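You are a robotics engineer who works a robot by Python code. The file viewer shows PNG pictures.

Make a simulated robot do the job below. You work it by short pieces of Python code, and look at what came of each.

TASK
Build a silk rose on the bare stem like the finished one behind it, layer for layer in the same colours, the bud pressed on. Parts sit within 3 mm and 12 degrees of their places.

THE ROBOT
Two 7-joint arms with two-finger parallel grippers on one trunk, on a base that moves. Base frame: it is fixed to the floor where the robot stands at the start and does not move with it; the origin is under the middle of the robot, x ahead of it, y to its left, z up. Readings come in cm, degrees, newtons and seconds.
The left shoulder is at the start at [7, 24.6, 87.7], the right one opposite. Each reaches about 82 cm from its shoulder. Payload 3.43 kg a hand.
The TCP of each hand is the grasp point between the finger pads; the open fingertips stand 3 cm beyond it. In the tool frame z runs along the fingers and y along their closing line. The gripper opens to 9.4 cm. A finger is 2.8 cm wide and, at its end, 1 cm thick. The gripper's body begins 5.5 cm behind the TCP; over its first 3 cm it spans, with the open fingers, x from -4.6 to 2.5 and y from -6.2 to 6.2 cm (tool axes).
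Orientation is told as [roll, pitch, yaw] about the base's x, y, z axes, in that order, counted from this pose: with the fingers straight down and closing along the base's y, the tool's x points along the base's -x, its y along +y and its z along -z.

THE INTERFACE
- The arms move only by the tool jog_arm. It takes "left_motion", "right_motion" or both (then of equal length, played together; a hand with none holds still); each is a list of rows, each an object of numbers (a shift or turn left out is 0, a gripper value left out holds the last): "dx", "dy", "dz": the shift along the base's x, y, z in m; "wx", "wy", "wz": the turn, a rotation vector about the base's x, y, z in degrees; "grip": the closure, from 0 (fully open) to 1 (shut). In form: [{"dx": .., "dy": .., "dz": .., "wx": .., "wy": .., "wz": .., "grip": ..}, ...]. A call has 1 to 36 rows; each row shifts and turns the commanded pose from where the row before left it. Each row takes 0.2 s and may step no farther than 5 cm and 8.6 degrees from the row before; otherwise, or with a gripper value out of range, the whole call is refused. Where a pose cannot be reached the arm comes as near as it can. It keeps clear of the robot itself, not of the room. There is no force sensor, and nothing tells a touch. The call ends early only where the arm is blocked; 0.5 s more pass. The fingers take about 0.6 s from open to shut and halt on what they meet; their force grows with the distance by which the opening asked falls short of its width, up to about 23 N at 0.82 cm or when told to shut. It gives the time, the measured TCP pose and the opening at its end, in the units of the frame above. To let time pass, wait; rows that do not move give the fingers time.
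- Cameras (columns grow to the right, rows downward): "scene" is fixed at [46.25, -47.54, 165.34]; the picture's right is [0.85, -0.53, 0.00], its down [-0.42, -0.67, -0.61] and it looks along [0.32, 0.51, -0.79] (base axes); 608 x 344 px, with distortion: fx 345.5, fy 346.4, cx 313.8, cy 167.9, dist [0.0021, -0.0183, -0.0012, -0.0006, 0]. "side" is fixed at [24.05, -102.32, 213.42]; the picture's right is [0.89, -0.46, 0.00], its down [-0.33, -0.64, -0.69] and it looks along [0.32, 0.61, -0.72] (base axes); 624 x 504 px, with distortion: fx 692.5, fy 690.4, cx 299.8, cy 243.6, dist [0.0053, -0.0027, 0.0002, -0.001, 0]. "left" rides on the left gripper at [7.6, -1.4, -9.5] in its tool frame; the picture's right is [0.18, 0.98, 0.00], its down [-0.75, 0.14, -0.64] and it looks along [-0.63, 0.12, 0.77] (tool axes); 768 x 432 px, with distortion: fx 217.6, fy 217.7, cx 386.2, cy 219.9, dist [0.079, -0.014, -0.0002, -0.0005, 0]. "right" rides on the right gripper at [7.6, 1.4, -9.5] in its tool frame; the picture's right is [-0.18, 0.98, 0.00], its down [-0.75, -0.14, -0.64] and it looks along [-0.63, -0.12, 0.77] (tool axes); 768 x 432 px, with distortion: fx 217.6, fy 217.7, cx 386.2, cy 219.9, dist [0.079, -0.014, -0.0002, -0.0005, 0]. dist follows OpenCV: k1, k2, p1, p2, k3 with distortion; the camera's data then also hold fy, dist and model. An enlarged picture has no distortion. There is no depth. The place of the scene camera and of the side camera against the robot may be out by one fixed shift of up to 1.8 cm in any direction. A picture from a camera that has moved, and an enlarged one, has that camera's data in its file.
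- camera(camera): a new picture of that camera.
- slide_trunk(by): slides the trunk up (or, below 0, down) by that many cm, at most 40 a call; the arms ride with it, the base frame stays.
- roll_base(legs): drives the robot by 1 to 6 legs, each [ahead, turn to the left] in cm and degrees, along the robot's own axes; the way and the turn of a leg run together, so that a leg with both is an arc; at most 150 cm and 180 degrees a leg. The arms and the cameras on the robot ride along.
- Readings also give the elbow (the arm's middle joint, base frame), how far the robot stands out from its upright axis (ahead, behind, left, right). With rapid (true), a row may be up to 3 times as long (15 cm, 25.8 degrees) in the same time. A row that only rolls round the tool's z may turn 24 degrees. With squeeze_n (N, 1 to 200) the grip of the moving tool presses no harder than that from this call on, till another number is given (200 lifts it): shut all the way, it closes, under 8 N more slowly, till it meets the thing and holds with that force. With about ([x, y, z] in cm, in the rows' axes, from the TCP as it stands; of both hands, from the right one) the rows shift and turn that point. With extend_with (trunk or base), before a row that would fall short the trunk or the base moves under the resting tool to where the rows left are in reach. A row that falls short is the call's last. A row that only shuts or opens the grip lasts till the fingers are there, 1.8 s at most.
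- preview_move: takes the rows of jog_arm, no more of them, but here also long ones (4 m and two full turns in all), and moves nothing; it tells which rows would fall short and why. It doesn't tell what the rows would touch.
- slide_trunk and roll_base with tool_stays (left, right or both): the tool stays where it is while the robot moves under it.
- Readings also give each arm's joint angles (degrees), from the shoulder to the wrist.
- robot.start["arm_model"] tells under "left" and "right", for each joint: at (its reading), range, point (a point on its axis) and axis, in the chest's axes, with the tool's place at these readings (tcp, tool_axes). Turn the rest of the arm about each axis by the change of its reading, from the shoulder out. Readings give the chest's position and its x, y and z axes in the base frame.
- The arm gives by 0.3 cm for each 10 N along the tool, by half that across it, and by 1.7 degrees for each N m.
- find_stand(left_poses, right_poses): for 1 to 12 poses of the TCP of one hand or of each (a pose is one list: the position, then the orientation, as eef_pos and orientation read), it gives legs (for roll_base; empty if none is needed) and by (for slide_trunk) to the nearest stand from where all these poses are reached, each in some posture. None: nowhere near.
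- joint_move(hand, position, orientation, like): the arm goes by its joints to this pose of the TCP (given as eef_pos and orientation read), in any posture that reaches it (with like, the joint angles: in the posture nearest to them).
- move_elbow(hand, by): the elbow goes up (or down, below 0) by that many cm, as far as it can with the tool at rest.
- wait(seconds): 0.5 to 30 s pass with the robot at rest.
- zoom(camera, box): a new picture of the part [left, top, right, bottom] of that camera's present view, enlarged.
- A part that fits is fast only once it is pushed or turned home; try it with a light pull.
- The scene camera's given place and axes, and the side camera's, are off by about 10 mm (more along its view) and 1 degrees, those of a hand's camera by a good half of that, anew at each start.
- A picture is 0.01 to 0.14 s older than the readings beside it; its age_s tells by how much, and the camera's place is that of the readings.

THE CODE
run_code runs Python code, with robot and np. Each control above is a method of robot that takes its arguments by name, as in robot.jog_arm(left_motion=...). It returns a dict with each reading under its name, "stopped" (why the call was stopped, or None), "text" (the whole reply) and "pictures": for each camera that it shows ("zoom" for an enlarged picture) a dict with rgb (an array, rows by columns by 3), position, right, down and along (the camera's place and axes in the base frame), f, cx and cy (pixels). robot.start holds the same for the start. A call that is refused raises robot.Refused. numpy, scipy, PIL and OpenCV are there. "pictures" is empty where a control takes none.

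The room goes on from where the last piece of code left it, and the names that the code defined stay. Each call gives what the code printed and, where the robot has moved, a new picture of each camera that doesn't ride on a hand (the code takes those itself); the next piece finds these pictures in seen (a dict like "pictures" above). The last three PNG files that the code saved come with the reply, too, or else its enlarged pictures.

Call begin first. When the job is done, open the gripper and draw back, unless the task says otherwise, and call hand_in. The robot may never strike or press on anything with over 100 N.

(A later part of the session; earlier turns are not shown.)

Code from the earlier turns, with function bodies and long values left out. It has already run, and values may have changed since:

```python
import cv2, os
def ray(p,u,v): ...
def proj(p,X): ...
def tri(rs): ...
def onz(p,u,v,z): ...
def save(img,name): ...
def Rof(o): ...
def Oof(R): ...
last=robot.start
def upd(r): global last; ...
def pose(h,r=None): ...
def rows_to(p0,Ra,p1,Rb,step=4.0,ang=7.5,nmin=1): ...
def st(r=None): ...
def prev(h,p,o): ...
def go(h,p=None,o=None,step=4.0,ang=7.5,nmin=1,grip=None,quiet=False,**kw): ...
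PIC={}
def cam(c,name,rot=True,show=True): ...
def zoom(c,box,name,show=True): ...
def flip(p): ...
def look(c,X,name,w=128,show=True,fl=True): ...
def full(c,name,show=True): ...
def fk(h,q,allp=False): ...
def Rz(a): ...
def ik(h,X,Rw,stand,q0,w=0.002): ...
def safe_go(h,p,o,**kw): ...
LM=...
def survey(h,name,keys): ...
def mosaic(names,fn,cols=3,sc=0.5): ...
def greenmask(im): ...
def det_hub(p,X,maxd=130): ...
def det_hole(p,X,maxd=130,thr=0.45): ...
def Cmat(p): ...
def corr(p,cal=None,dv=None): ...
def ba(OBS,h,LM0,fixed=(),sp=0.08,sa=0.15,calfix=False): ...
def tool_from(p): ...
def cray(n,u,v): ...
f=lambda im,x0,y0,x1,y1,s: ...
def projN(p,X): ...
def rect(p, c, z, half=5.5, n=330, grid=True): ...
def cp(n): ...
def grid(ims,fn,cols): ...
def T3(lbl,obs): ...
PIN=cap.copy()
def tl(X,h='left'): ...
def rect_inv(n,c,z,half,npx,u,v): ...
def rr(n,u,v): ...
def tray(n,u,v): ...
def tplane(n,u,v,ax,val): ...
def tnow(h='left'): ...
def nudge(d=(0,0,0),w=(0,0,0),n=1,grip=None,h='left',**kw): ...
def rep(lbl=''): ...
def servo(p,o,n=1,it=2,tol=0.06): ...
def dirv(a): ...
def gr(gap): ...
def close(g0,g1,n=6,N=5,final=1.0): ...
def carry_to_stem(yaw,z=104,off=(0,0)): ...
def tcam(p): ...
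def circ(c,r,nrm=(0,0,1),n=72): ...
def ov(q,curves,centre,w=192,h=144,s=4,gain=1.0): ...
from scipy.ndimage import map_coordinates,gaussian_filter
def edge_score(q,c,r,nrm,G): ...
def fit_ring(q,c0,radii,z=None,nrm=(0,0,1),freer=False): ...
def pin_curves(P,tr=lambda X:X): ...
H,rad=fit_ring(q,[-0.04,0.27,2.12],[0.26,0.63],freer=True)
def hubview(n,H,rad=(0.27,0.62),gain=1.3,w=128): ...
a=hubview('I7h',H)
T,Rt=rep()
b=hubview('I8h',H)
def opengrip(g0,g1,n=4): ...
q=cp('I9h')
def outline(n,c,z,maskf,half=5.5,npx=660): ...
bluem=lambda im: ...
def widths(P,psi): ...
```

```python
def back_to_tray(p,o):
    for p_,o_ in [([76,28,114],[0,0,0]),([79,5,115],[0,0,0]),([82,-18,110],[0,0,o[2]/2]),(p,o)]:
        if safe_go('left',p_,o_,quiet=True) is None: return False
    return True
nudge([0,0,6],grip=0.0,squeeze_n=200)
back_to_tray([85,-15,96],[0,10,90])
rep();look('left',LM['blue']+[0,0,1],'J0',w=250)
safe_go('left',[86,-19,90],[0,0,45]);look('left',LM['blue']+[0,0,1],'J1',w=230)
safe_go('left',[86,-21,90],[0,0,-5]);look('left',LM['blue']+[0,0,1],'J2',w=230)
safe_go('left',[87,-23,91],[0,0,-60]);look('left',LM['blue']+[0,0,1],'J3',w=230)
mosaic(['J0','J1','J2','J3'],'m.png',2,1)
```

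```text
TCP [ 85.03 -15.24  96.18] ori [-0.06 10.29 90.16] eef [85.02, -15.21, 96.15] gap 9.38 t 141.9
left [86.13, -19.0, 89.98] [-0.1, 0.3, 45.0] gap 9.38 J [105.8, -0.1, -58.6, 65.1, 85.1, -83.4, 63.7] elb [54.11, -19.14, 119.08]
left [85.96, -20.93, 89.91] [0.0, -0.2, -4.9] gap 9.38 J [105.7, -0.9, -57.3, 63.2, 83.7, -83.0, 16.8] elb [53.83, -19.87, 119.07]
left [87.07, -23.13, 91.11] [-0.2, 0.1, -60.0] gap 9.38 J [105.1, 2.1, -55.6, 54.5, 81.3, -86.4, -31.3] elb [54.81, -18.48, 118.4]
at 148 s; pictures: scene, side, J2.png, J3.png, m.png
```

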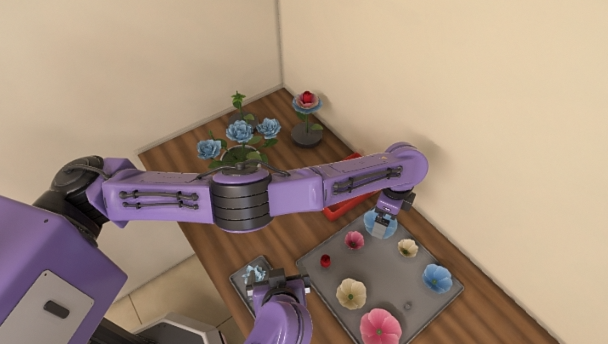

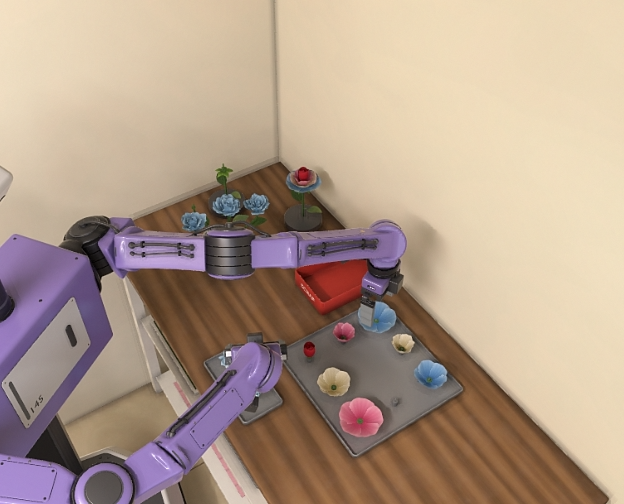

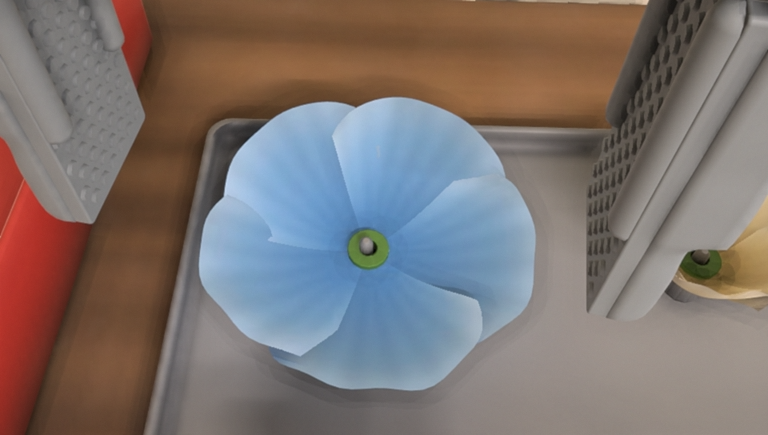

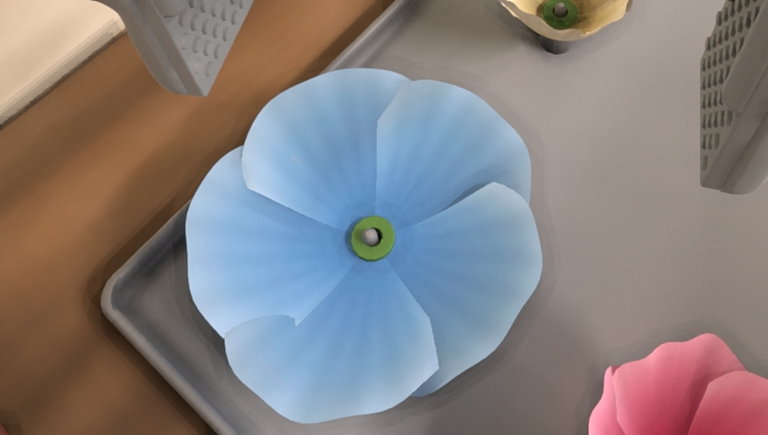

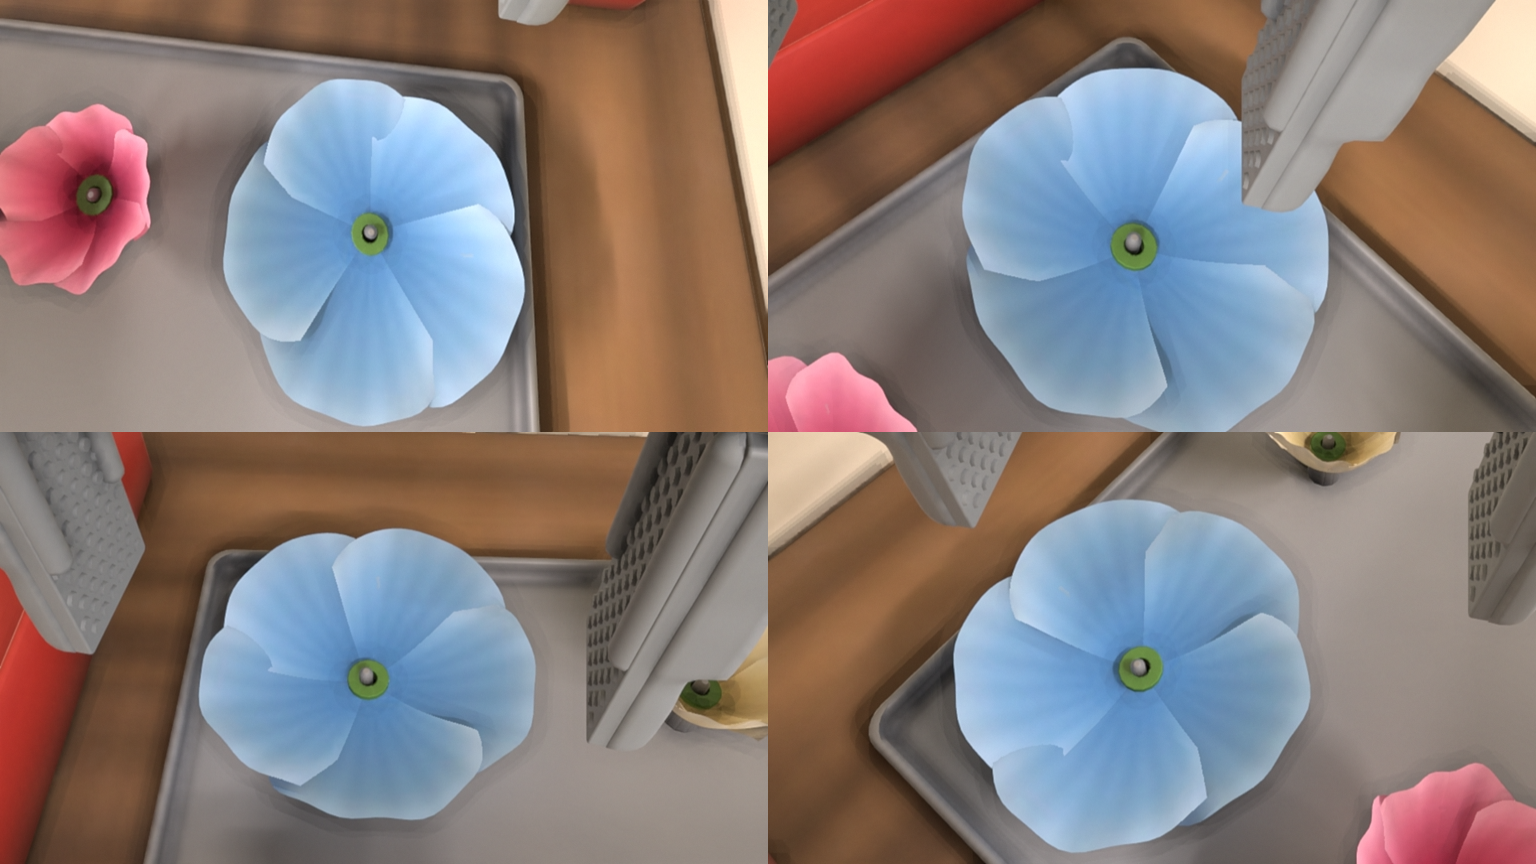

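```python
from scipy.ndimage import distance_transform_edt as edt
def hubalign(n,X,rad=(0.27,0.62)):
    # shift the camera so that the hub falls on its known place
    q=cp(n);e=det_hub(q,X)
    if e is None: return q
    d=onz(q,*e[0],X[2]-0.03)-X;d[2]=0
    if np.linalg.norm(d)<0.3: q['position']=q['position']-d
    return q
def rim(names,X,maskf,zs,rs,step=6):
    Q=[];SD=[]
    for n in names:
        q=hubalign(n,X);m=maskf(cv2.GaussianBlur(q['rgb'],(0,0),0.7).astype(float)).astype(np.uint8)
        m=cv2.morphologyEx(m,cv2.MORPH_OPEN,np.ones((3,3),np.uint8));u=proj(q,X)
        cs=cv2.findContours(m,cv2.RETR_EXTERNAL,cv2.CHAIN_APPROX_NONE)[0]
        c=max(cs,key=lambda c:cv2.pointPolygonTest(c,(float(u[0]),float(u[1])),True));mm=np.zeros_like(m);cv2.drawContours(mm,[c],-1,1,-1)
        dist=np.linalg.norm(q['position']-X)
        Q.append(q);SD.append((edt(1-mm)-edt(mm))*dist/q['f'])
    out=[]
    R_,Z_=np.meshgrid(rs,zs)
    for th in np.arange(0,360,step):
        P=np.array([X[0],X[1],0])+R_[...,None]*dirv(th)+Z_[...,None]*np.array([0,0,1]);cost=0
        for q,sd in zip(Q,SD):
            uv=projN(q,P);v=map_coordinates(sd,[uv[...,1],uv[...,0]],order=1,cval=9)
            cost=cost+np.minimum(np.abs(v),0.15)
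        i=np.unravel_index(cost.argmin(),cost.shape);out.append((th,R_[i],Z_[i],cost[i]/len(Q)))
    return np.array(out)
RB=rim(['J0','J1','J2','J3','A1_blue','A4_blue','A9_blue','A11_blue','A12_blue'],LM['blue'],bluem,np.arange(80.6,82.8,0.03),np.arange(3.6,5.3,0.02))
print(RB)
P=RB[:,1:2]*np.array([dirv(t)[:2] for t in RB[:,0]])
for psi in (-60,-52,-43.5,-35,-25,-15,-10,-7.5,-4,0,10,20,28.5,36,50,60,64,70):
    w=widths(P,psi);print('  ',psi,np.round(w,2),'width %.2f centre %.2f'%(w[0]-w[1],(w[0]+w[1])/2))
```

```text
[[  0.     4.62  81.47   0.04]
 [  6.     4.46  81.44   0.03]
 [ 12.     4.42  81.26   0.01]
 [ 18.     4.62  81.32   0.02]
 [ 24.     4.68  81.44   0.01]
 [ 30.     4.74  81.5    0.01]
 [ 36.     4.78  81.53   0.01]
 [ 42.     4.82  81.5    0.02]
 [ 48.     4.7   81.62   0.02]
 [ 54.     4.6   81.71   0.03]
 [ 60.     4.6   81.68   0.04]
 [ 66.     4.6   81.65   0.04]
 [ 72.     4.54  81.59   0.04]
 [ 78.     4.44  81.47   0.03]
 [ 84.     4.38  81.35   0.02]
 [ 90.     4.56  81.41   0.01]
 [ 96.     4.64  81.5    0.02]
 [102.     4.66  81.59   0.03]
 [108.     4.74  81.53   0.03]
 [114.     4.82  81.47   0.03]
 [120.     4.82  81.59   0.02]
 [126.     4.72  81.77   0.01]
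 [132.     4.6   81.71   0.02]
 [138.     4.58  81.74   0.02]
 [144.     4.52  81.59   0.02]
 [150.     4.38  81.59   0.02]
 [156.     4.46  81.23   0.03]
 [162.     4.5   81.5    0.03]
 [168.     4.56  81.68   0.03]
 [174.     4.64  81.68   0.04]
 [180.     4.68  81.68   0.04]
 [186.     4.66  81.74   0.03]
 [192.     4.66  81.71   0.03]
 [198.     4.76  81.62   0.03]
 [204.     4.78  81.56   0.03]
 [210.     4.68  81.59   0.03]
 [216.     4.52  81.56   0.03]
 [222.     4.42  81.5    0.05]
 [228.     4.4   81.29   0.02]
 [234.     4.52  81.44   0.02]
 [240.     4.68  81.47   0.03]
 [246.     4.8   81.5    0.03]
 [252.     4.74  81.56   0.03]
 [258.     4.66  81.65   0.02]
 [264.     4.62  81.74   0.02]
 [270.     4.64  81.68   0.02]
 [276.     4.58  81.74   0.01]
 [282.     4.5   81.74   0.01]
 [288.     4.46  81.65   0.01]
 [294.     4.48  81.44   0.01]
 [300.     4.52  81.17   0.01]
 [306.     4.6   81.38   0.01]
 [312.     4.56  81.59   0.02]
 [318.     4.56  81.71   0.02]
 [324.     4.7   81.53   0.02]
 [330.     4.72  81.56   0.01]
 [336.     4.64  81.65   0.01]
 [342.     4.68  81.59   0.03]
 [348.     4.78  81.47   0.04]
 [354.     4.76  81.44   0.03]]
   -60 [ 4.75 -4.75 -0.5  -0.5 ] width 9.51 centre 0.00
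   -52 [ 4.81 -4.64 -0.34 -1.16] width 9.45 centre 0.09
   -43.5 [ 4.81 -4.55  0.38  1.09] width 9.36 centre 0.13
   -35 [ 4.7  -4.71  1.08  0.92] width 9.41 centre -0.01
   -25 [ 4.6  -4.8  -0.08  0.08] width 9.40 centre -0.10
   -15 [ 4.54 -4.74  0.72 -0.75] width 9.28 centre -0.10
   -10 [ 4.5  -4.69  0.63 -0.66] width 9.19 centre -0.10
   -7.5 [ 4.52 -4.66 -0.6  -0.86] width 9.18 centre -0.07
   -4 [ 4.57 -4.63 -0.81  0.32] width 9.20 centre -0.03
   0 [ 4.61 -4.64 -0.49 -0.  ] width 9.25 centre -0.01
   10 [ 4.69 -4.57 -0.66 -0.81] width 9.26 centre 0.06
   20 [ 4.81 -4.47 -0.34  0.31] width 9.28 centre 0.17
   28.5 [ 4.82 -4.56 -0.13  0.6 ] width 9.38 centre 0.13
   36 [ 4.79 -4.6   0.5  -0.  ] width 9.39 centre 0.10
   50 [ 4.58 -4.69  1.14  0.33] width 9.27 centre -0.05
   60 [ 4.5  -4.72  0.47 -0.  ] width 9.22 centre -0.11
   64 [ 4.46 -4.71 -0.16 -0.33] width 9.17 centre -0.13
   70 [ 4.52 -4.73 -0.63  0.67] width 9.25 centre -0.11
at 148 s; pictures: none, as the robot has not moved
```

```python
th=np.arange(0,360,1.);rr_=np.interp(th,np.r_[RB[:,0],360],np.r_[RB[:,1],RB[0,1]]);Pb=rr_[:,None]*np.array([dirv(t)[:2] for t in th])
for psi in (-68,-65,-62,-59,5,8.5,12):
  for off in (2.2,2.55,2.8):
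    y=Pb@dirv(90+psi)[:2];x=Pb@dirv(psi)[:2];m=np.abs(x-off)<1.38
    print(psi,off,np.round([y[m].max(),y[m].min(),x[m][y[m].argmax()],x[m][y[m].argmin()]],2),round(y[m].max()-y[m].min(),2))
YAW=-62
G=LM['blue']+2.6*dirv(YAW)
print(prev('left',[G[0],G[1],83.4],[0,0,YAW]))
servo([G[0],G[1],86],[0,0,YAW],n=6)
look('left',LM['blue']+[0,0,1],'K0',w=260)
```

```text
-68 2.2 [ 4.35 -4.52  0.84  0.88] 8.86
-68 2.55 [ 4.29 -4.31  1.48  1.24] 8.61
-68 2.8 [ 4.29 -4.19  1.48  1.44] 8.49
-65 2.2 [ 4.4  -4.44  0.86  0.86] 8.84
-65 2.55 [ 4.27 -4.26  1.22  1.22] 8.53
-65 2.8 [ 4.22 -4.17  1.45  1.44] 8.39
-62 2.2 [ 4.5  -4.39  0.88  0.85] 8.89
-62 2.55 [ 4.25 -4.24  1.22  1.22] 8.49
-62 2.8 [ 4.2  -4.16  1.45  1.43] 8.36
-59 2.2 [ 4.55 -4.34  0.89  0.84] 8.89
-59 2.55 [ 4.4  -4.23  1.18  1.21] 8.63
-59 2.8 [ 4.18 -4.2   1.44  1.45] 8.38
5 2.2 [ 4.3  -4.39  0.84  0.85] 8.69
5 2.55 [ 4.26 -4.3   1.22  1.23] 8.56
5 2.8 [ 4.23 -4.24  1.46  1.46] 8.47
8.5 2.2 [ 4.42 -4.38  0.82  0.89] 8.8
8.5 2.55 [ 4.23 -4.32  1.17  1.2 ] 8.55
8.5 2.8 [ 4.18 -4.27  1.48  1.43] 8.44
12 2.2 [ 4.49 -4.39  0.87  0.85] 8.88
12 2.55 [ 4.27 -4.33  1.22  1.24] 8.6
12 2.8 [ 4.15 -4.29  1.43  1.48] 8.44
every row is in reach
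servo TCP [ 89.91 -23.53  86.03] ori [  0.2   -0.06 -62.24] eef [89.96, -23.52, 86.06] gap 9.38 t 150.4
at 150 s; pictures: scene, side, K0.png
```

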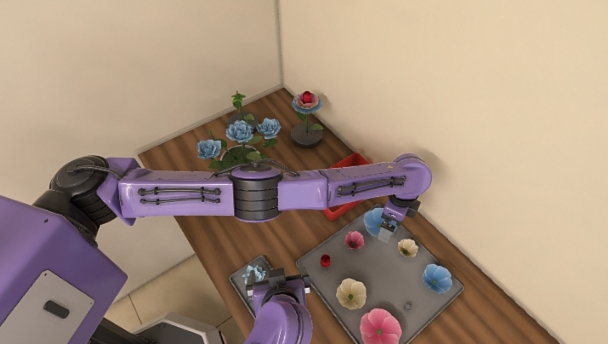

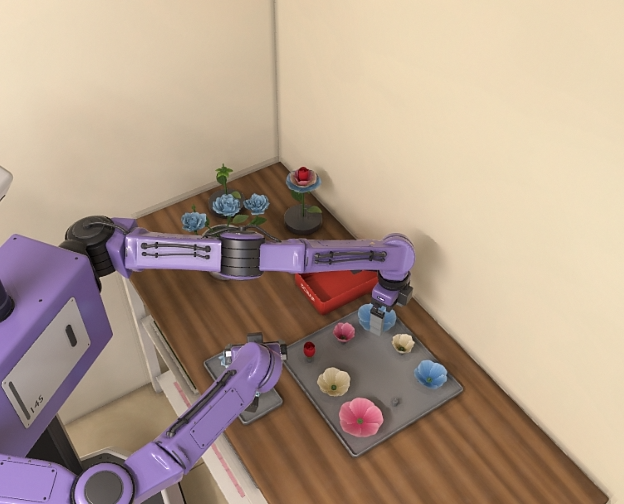

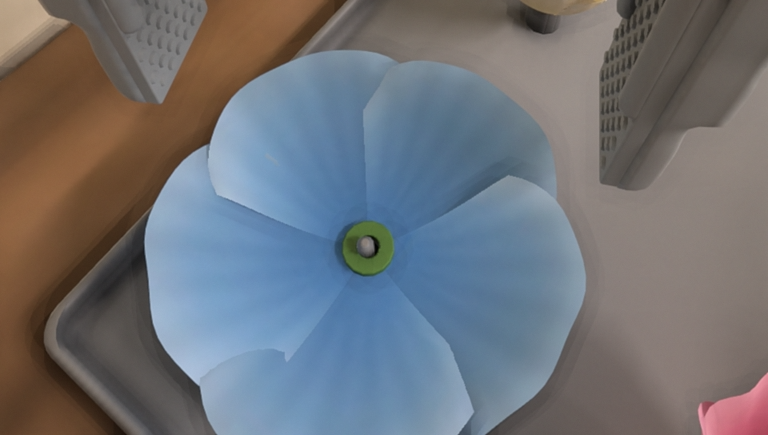

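```python
RAD=(0.27,0.6)
def hub_tool(n,X,show=False):
    look('left',X,n,show=show);q=cp(n);e=det_hub(q,X);c0=onz(q,*e[0],X[2])
    c,r_=fit_ring(q,c0,[0.6],freer=True);T,Rt=tool_from(PIC[n]);h=Rt.T@(c-T)
    print('hub world',c,'r',r_.round(3),'tool',h);return h
h=hub_tool('K1',LM['blue'])
T,Rt=tnow();nudge(Rt@np.array([h[0]-2.6,h[1],0])+[0,0,-1.2],n=3)
h=hub_tool('K2',LM['blue'])
T,Rt=tnow();nudge(Rt@np.array([0,h[1],0])+[0,0,83.4-T[2]],n=6);rep()
h=hub_tool('K3',LM['blue'])
look('left',LM['blue']+[0,0,1],'K4',w=290)
```

```text
hub world [ 88.67 -21.32  80.01] r [0.62] tool [ 2.54 -0.09  6.01]
hub world [ 88.74 -21.38  80.01] r [0.62] tool [2.65 0.03 4.82]
 TCP [ 90.02 -23.68  83.38] ori [  0.09  -0.07 -62.26] eef [90.05, -23.74, 83.43] gap 9.38 t 152.9
hub world [ 88.76 -21.29  80.01] r [0.62] tool [ 2.71 -0.01  3.36]
at 153 s; pictures: scene, side, K4.png
```

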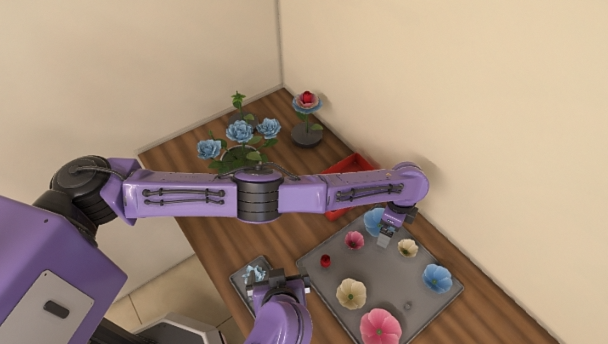

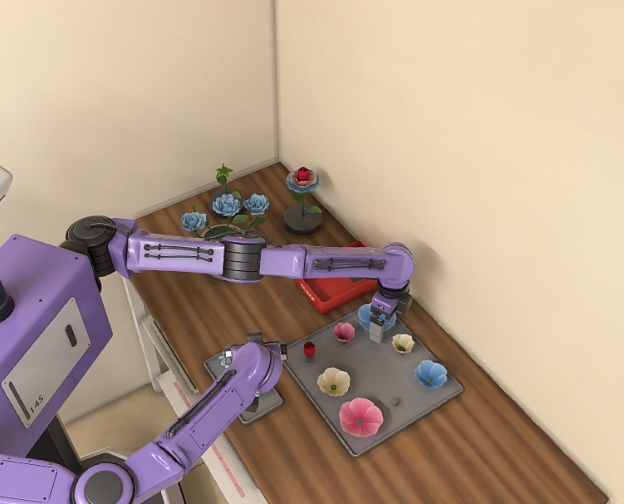

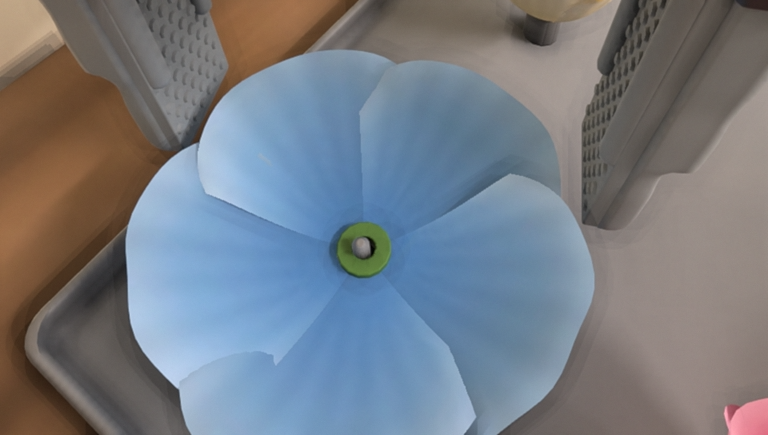

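```python
close(9.1,7.9,5,5)
h=hub_tool('K5',LM['blue'])
look('left',LM['blue']+[0,0,1],'K6',w=290)
```

```text
gap 8.05 None
hub world [ 88.83 -21.32  80.01] r [0.62] tool [2.63 0.02 3.35]
at 155 s; pictures: scene, side, K6.png
```

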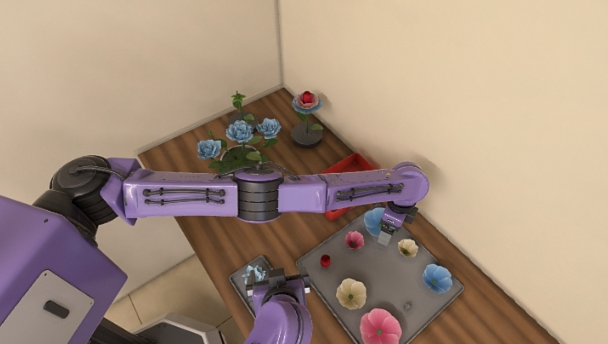

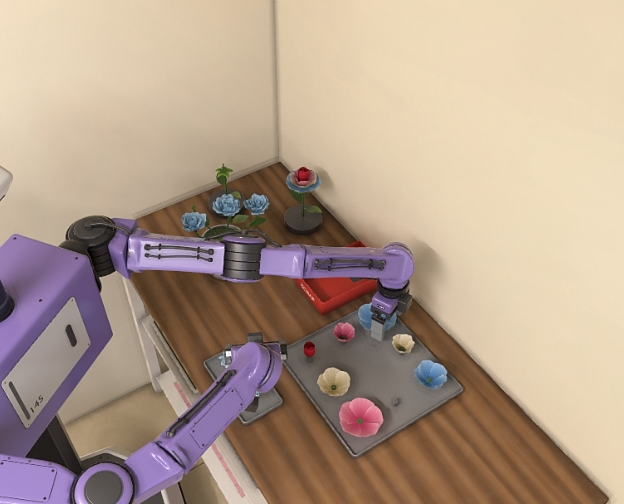

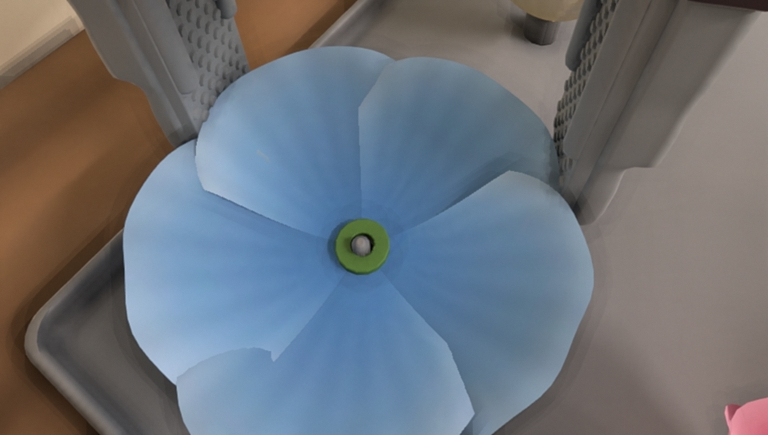

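```python
nudge([0,0,1.8],n=8);rep()
def held(n,H0,rad=(0.27,0.62)):
    T,Rt=tnow();look('left',T+Rt@np.array(H0),n,show=False);q=tcam(PIC[n])
    e=det_hub(q,H0);o,d=ray(q,*e[0]);c0=o+d*(H0[2]-o[2])/d[2]
    c,r_=fit_ring(q,c0,rad,freer=True);print('held hub',c,r_.round(3));return c
H=held('K7',[2.63,0.02,3.35])
look('left',tl(H)+[0,0,1],'K8',w=290)
```

```text
TCP [ 90.06 -23.8   85.15] ori [  0.19  -0.07 -62.2 ] eef [90.11, -23.9, 85.0] gap 8.05 t 156.6
held hub [2.63 0.02 3.35] [0.27 0.62]
at 157 s; pictures: scene, side, K8.png
```

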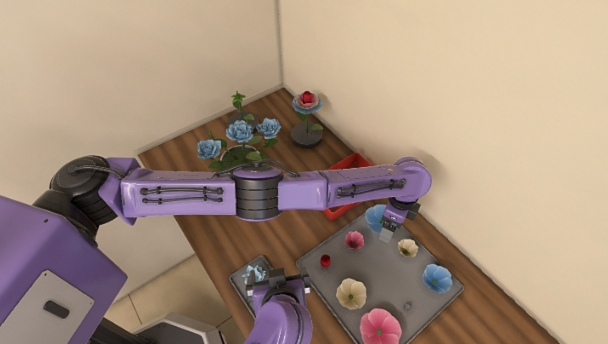

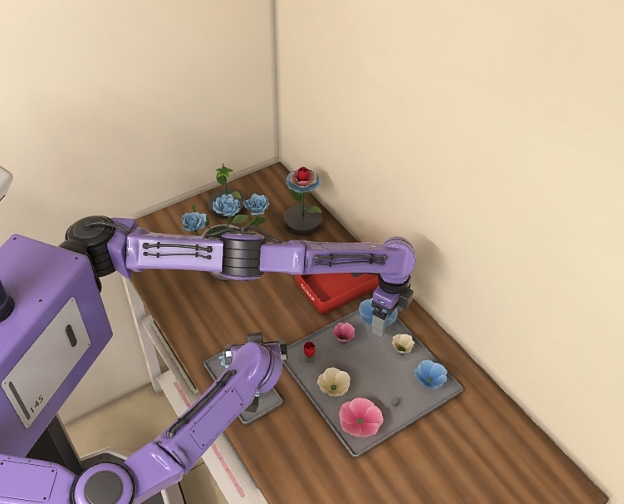

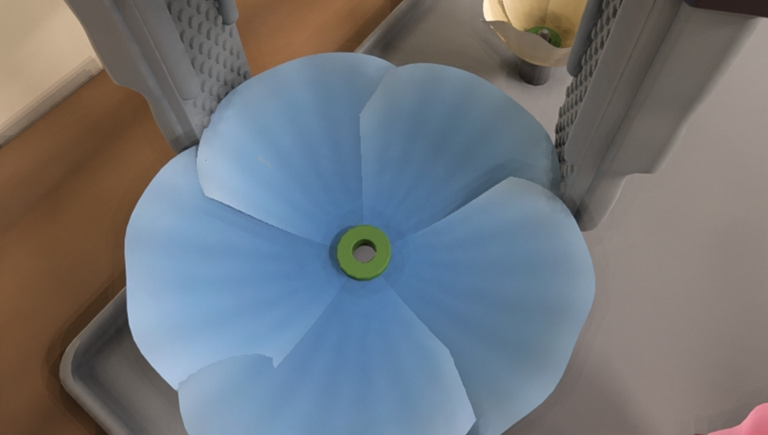

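```python
nudge([-1,1,10],n=8)
YAW=-13.5
off=-(Rof([0,0,YAW])@H)[:2];print(off)
carry_to_stem(YAW,102,off)
T,Rt=rep();H=held('M0',H);print('hub',T+Rt@H)
full('left','M0f');look('right',PIN-[0,0,1],'I10r2',w=64,show=False);mosaic(['I10r','I10r2'],'m.png',2,1)
```

```text
[ 2.55 -0.64]
 TCP [ 77.32  33.39 101.98] ori [  0.03   0.05 -13.6 ] eef [77.16, 33.43, 102.1] gap 8.05 t 168.9
held hub [2.63 0.02 3.35] [0.28 0.62]
hub [74.76 34.03 98.63]
at 169 s; pictures: scene, side, M0f.png, m.png
```

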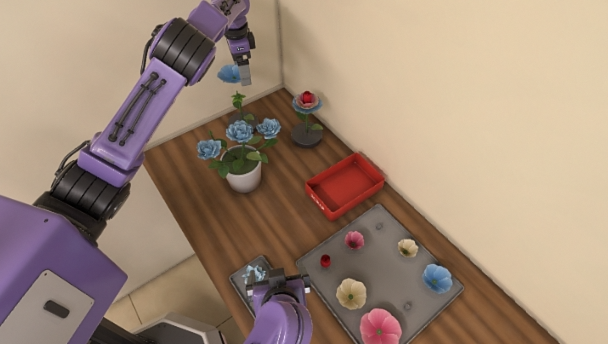

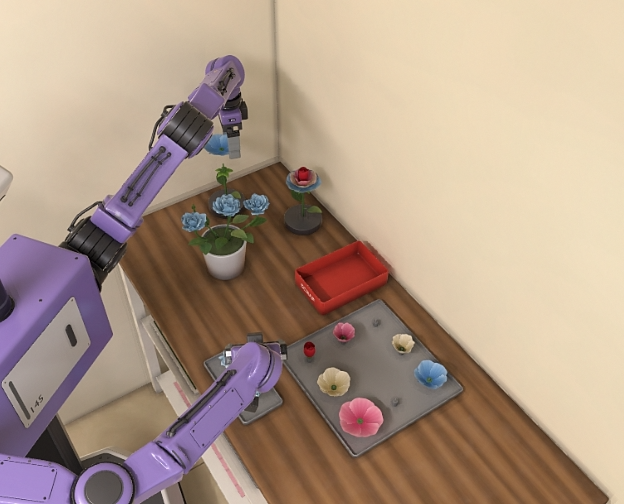

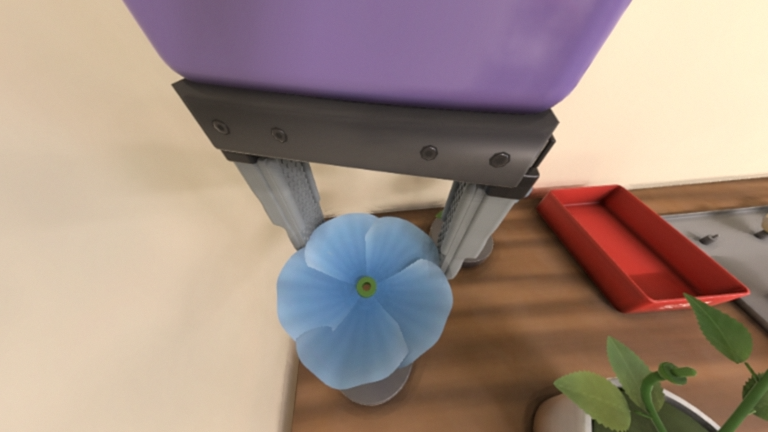

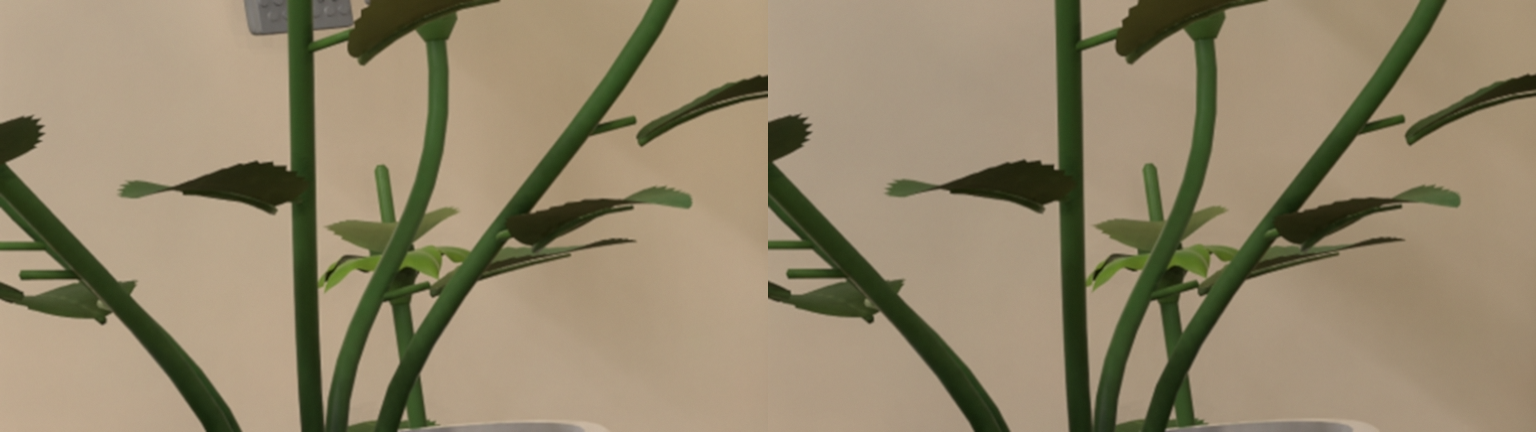

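```python
TIP=np.array([PIN[0],PIN[1],93.70]);CAMT=tray('fL',0,0)[0]
def sight_offset(H,zhub):
    s=(H-CAMT)/(H-CAMT)[2];T,Rt=tnow();v=Rt@s*(zhub-0.2-TIP[2]);v[2]=0;return -v
def hub_to(H,target,n=4):
    T,Rt=tnow();nudge(np.array(target)-(T+Rt@H),n=n);T,Rt=tnow();print('hub',T+Rt@H,'eef-based',np.array(last['left_eef_pos'])+Rt@H,'ori',Oof(Rt))
def hubview(n,H,rad=(0.27,0.62),gain=1.3):
    T,Rt=tnow();look('left',T+Rt@H,n,show=False);q=tcam(PIC[n])
    Hn,_=fit_ring(q,H,rad);print('hub refit',Hn)
    tr=lambda X:(X-T)@Rt
    u=proj(q,Hn);HV[n]=(int(u[0]-64),int(u[1]-54),Hn)
    return ov(q,[(circ(Hn,r),(255,255,255)) for r in rad]+[(tr(circ(PIN,0.2,n=24)),(255,0,0)),(tr(circ(TIP,0.09,n=16)),(255,255,0))],Hn,w=128,h=108,s=6,gain=gain)
HV={}
def tip_err(n,u,v):
    x0,y0,Hn=HV[n];P=onz(cp(n),x0+u/6,y0+v/6,TIP[2]);T,Rt=tool_from(PIC[n]);d=P-(T+Rt@Hn);print('tip seen at',P,'tip-hub',d);return d
so=sight_offset(H,94.55);print(so)
hub_to(H,[PIN[0]+so[0],PIN[1]+so[1],95.5],6)
hub_to(H,[PIN[0]+so[0],PIN[1]+so[1],94.55],3)
save(hubview('M1',H),'m.png');look('right',PIN+[0,0,1],'M1r',w=64)
```

```text
[-0.26 -0.03 -0.  ]
hub [74.33 34.23 95.54] eef-based [74.28 34.33 95.54] ori [  0.04   0.01 -13.65]
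hub [74.43 34.37 94.55] eef-based [74.55 34.33 94.62] ori [  0.12   0.1  -13.69]
hub refit [2.63 0.02 3.35]
at 172 s; pictures: scene, side, m.png, M1r.png
```

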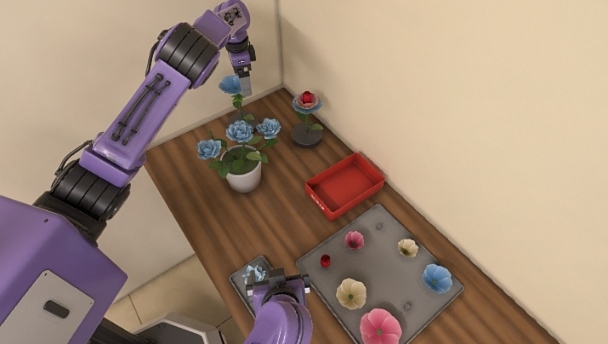

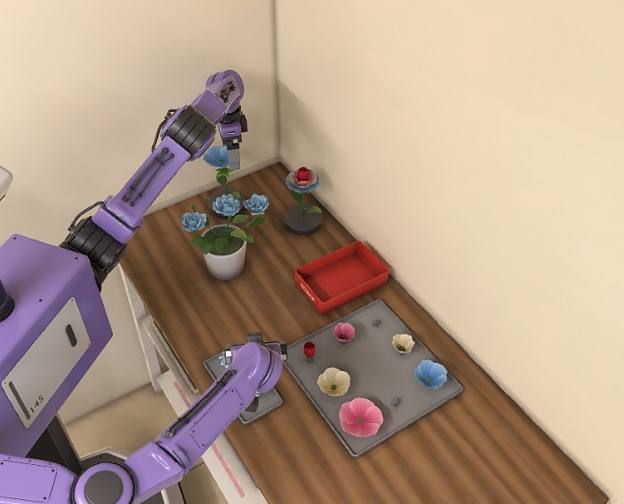

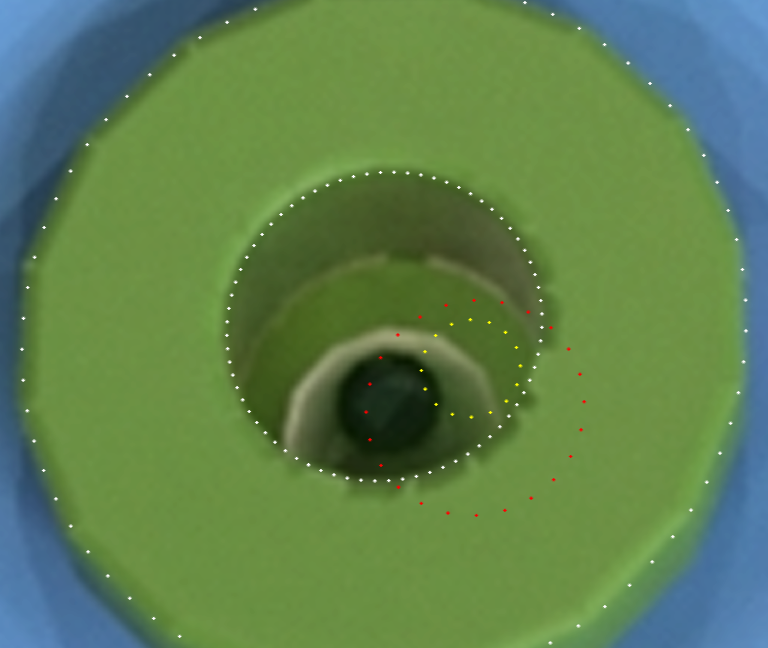

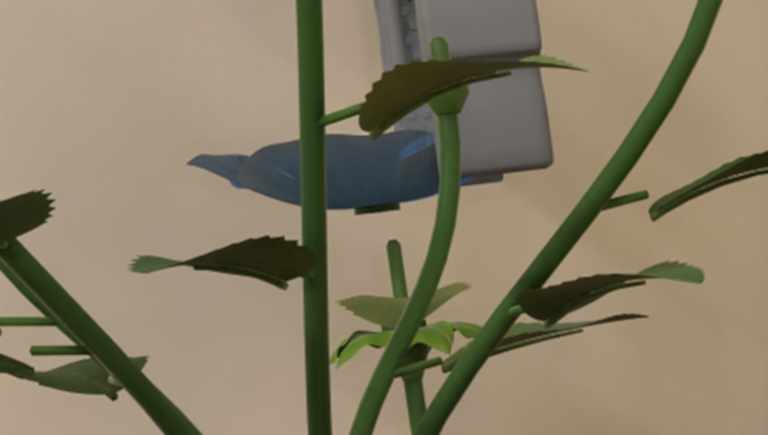

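```python
TIP[2]=93.45
d=tip_err('M1',389,401)
rr2=np.array(PIC['M1r']['right']);los=PIN-PIC['M1r']['position'];los[2]=0;los/=np.linalg.norm(los);lat=np.array([los[1],-los[0],0]);print(lat,'lateral by left cam',d@lat)
nudge([d[0],d[1],-0.55],n=3);T,Rt=rep();print(T+Rt@H)
save(hubview('M2',H),'m.png');look('right',PIN+[0,0,1],'M2r',w=64)
```

```text
tip seen at [74.73 34.42 93.45] tip-hub [ 0.29  0.05 -1.1 ]
[ 0.94 -0.33  0.  ] lateral by left cam 0.2622709851955074
 TCP [77.15 33.73 97.27] ori [  0.11   0.1  -13.58] eef [77.16, 33.78, 97.3] gap 8.05 t 172.6
[74.59 34.37 93.92]
hub refit [2.63 0.02 3.35]
at 173 s; pictures: scene, side, m.png, M2r.png
```

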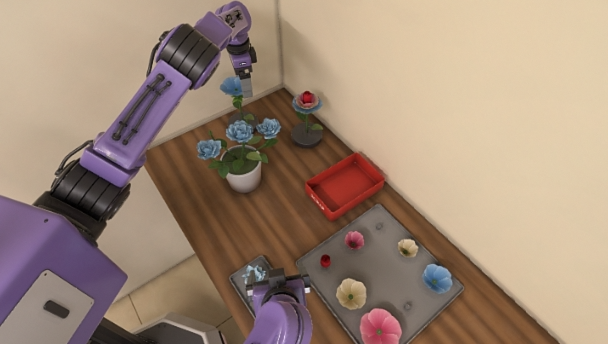

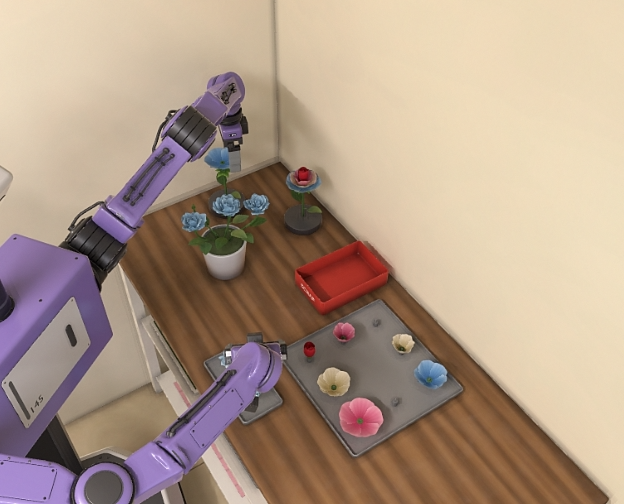

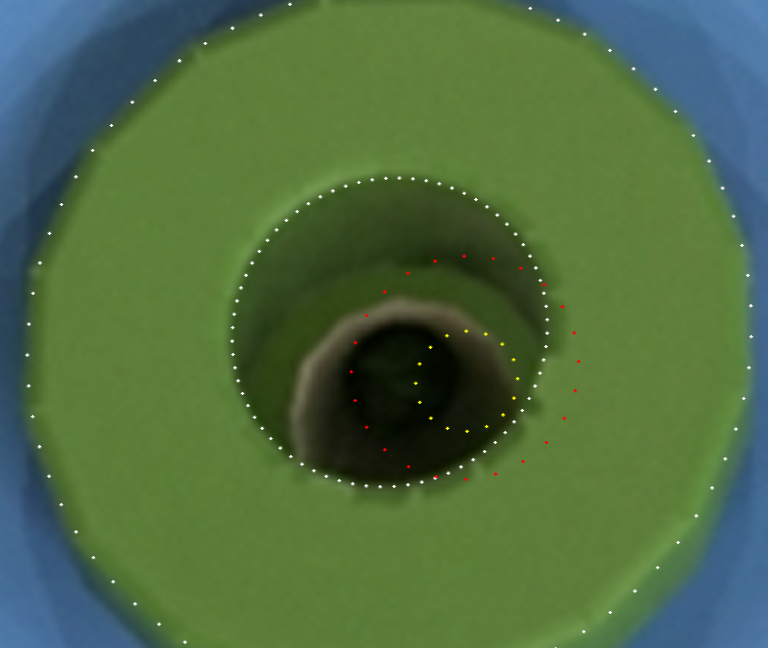

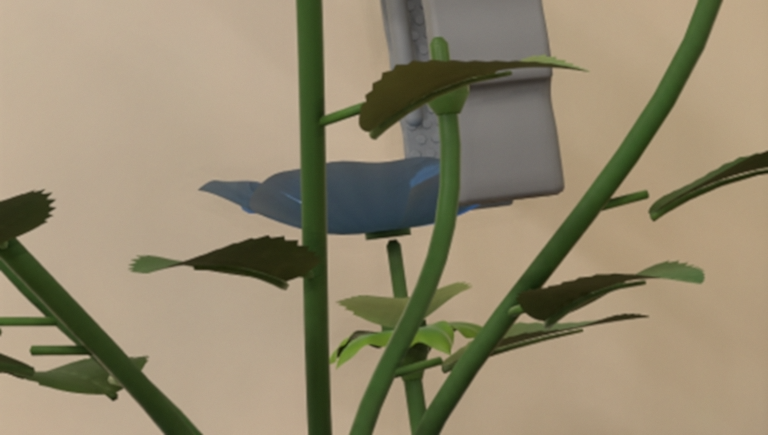

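```python
d=tip_err('M2',400,378)
nudge([0.11,0.0,0],n=1)
nudge([0,0,-0.7],n=4);T,Rt=rep();print(T+Rt@H)
save(hubview('M3',H),'m.png');look('right',PIN+[0,0,1],'M3r',w=64)
```

```text
tip seen at [74.7  34.38 93.45] tip-hub [ 0.1   0.01 -0.47]
 TCP [77.4  33.73 96.73] ori [  0.11  -0.   -13.57] eef [77.41, 33.82, 96.77] gap 8.05 t 174.6
[74.84 34.37 93.38]
hub refit [2.63 0.02 3.35]
at 175 s; pictures: scene, side, m.png, M3r.png
```

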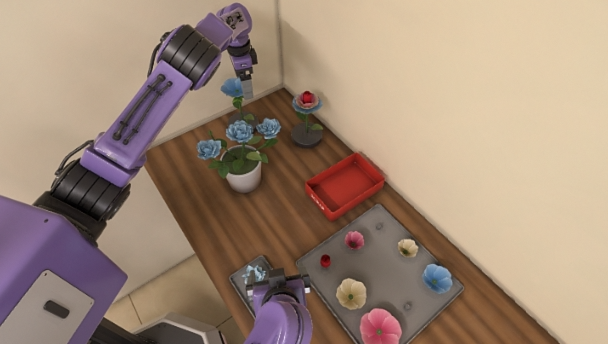

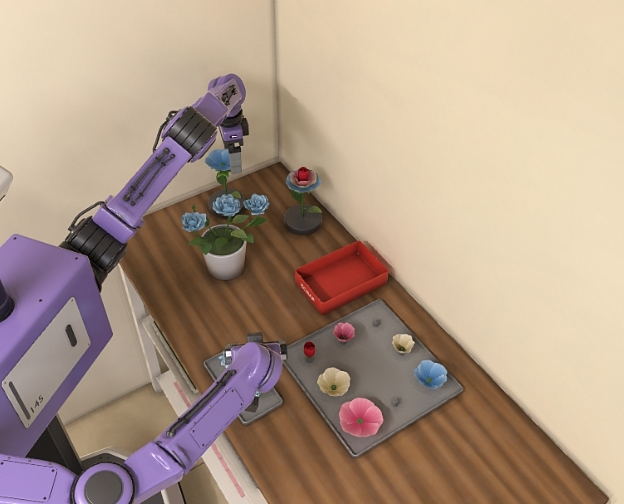

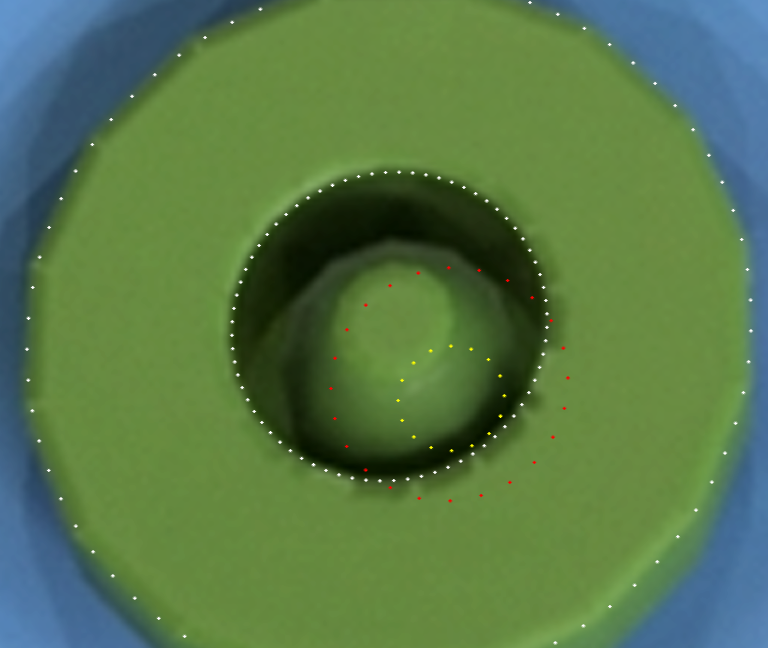

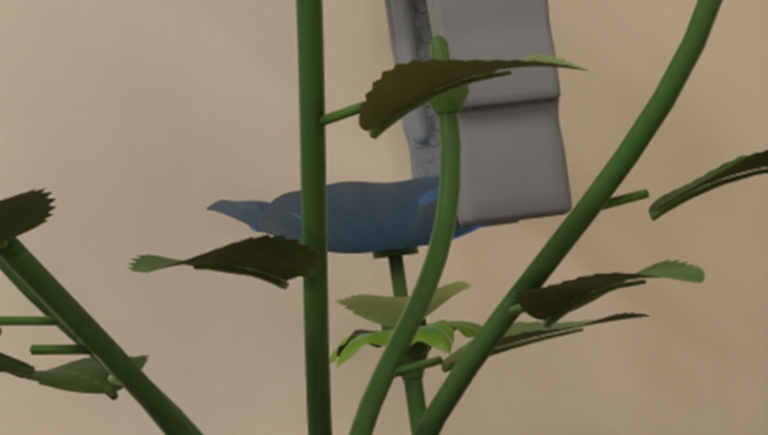

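```python
nudge([-0.03,0,-1.65],n=8);T,Rt=rep();print(T+Rt@H)
save(hubview('M4',H),'m.png');look('right',PIN+[0,0,1],'M4r',w=64)
```

```text
TCP [77.41 33.54 94.99] ori [  0.1    0.01 -13.77] eef [77.55, 33.69, 94.99] gap 8.04 t 176.9
[74.86 34.19 91.64]
hub refit [2.65 0.02 3.35]
at 177 s; pictures: scene, side, m.png, M4r.png
```

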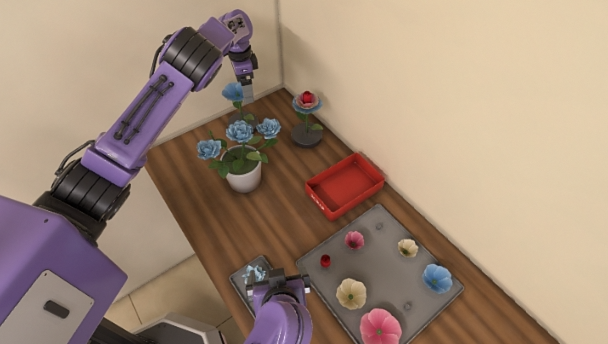

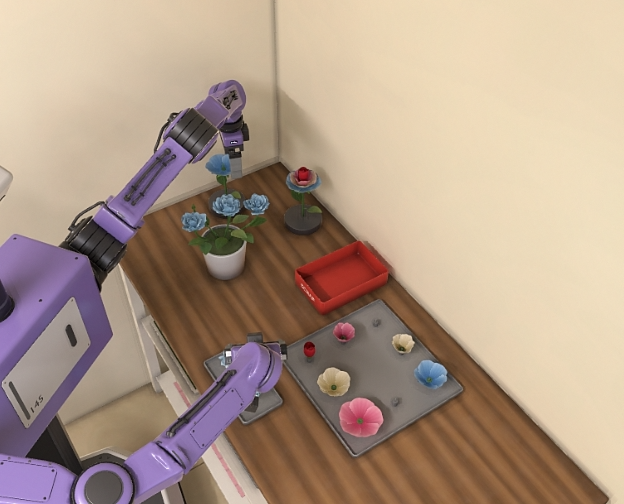

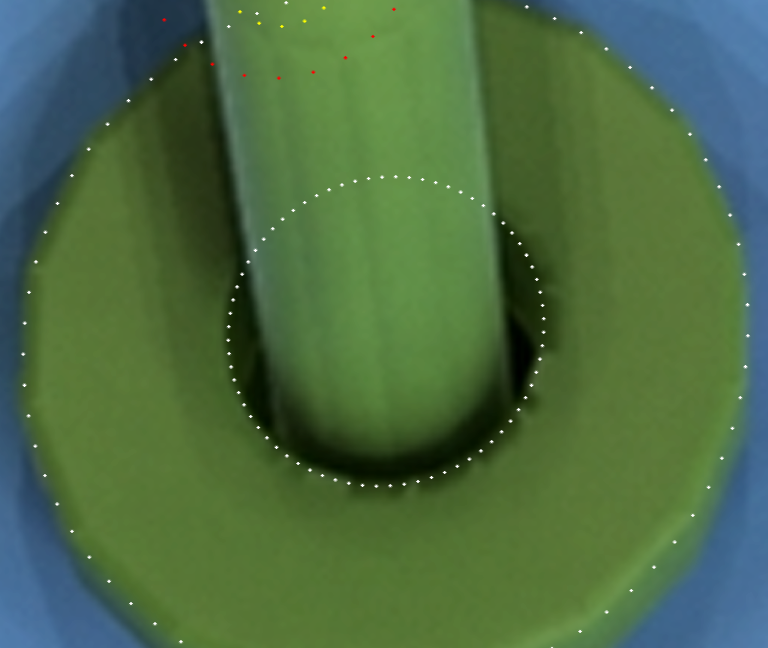

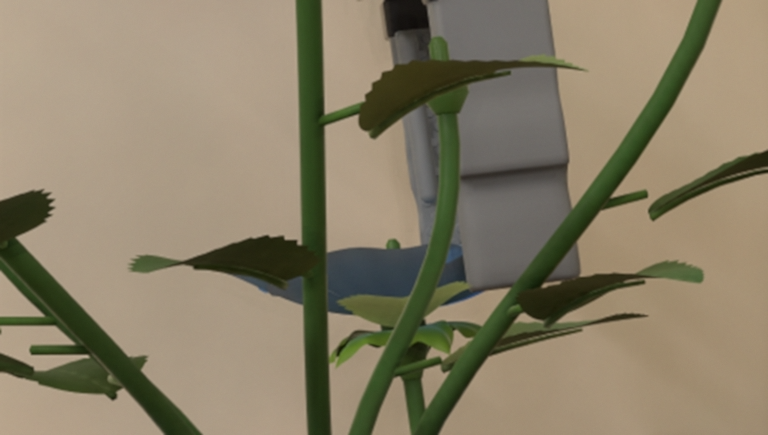

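```python
opengrip(8.4,9.4,4)
look('left',PIN-[0,0,1],'M5',w=290,show=False)
nudge(0.4*dirv(YAW)+[0,0,0.5],n=2);nudge([0,0,6],n=6);rep()
look('left',PIN-[0,0,1],'M6',w=230,show=False);look('right',PIN+[0,0,1],'M6r',w=64,show=False);look('left',PIN-[0,0,1],'M6h',w=128,show=False)
mosaic(['M5','M6','M6r','M6h'],'m.png',2,1)
```

```text
gap 9.36 None
 TCP [ 77.84  33.78 101.28] ori [  0.04  -0.05 -13.77] eef [77.78, 33.76, 101.37] gap 9.36 t 180.8
at 181 s; pictures: scene, side, m.png
```

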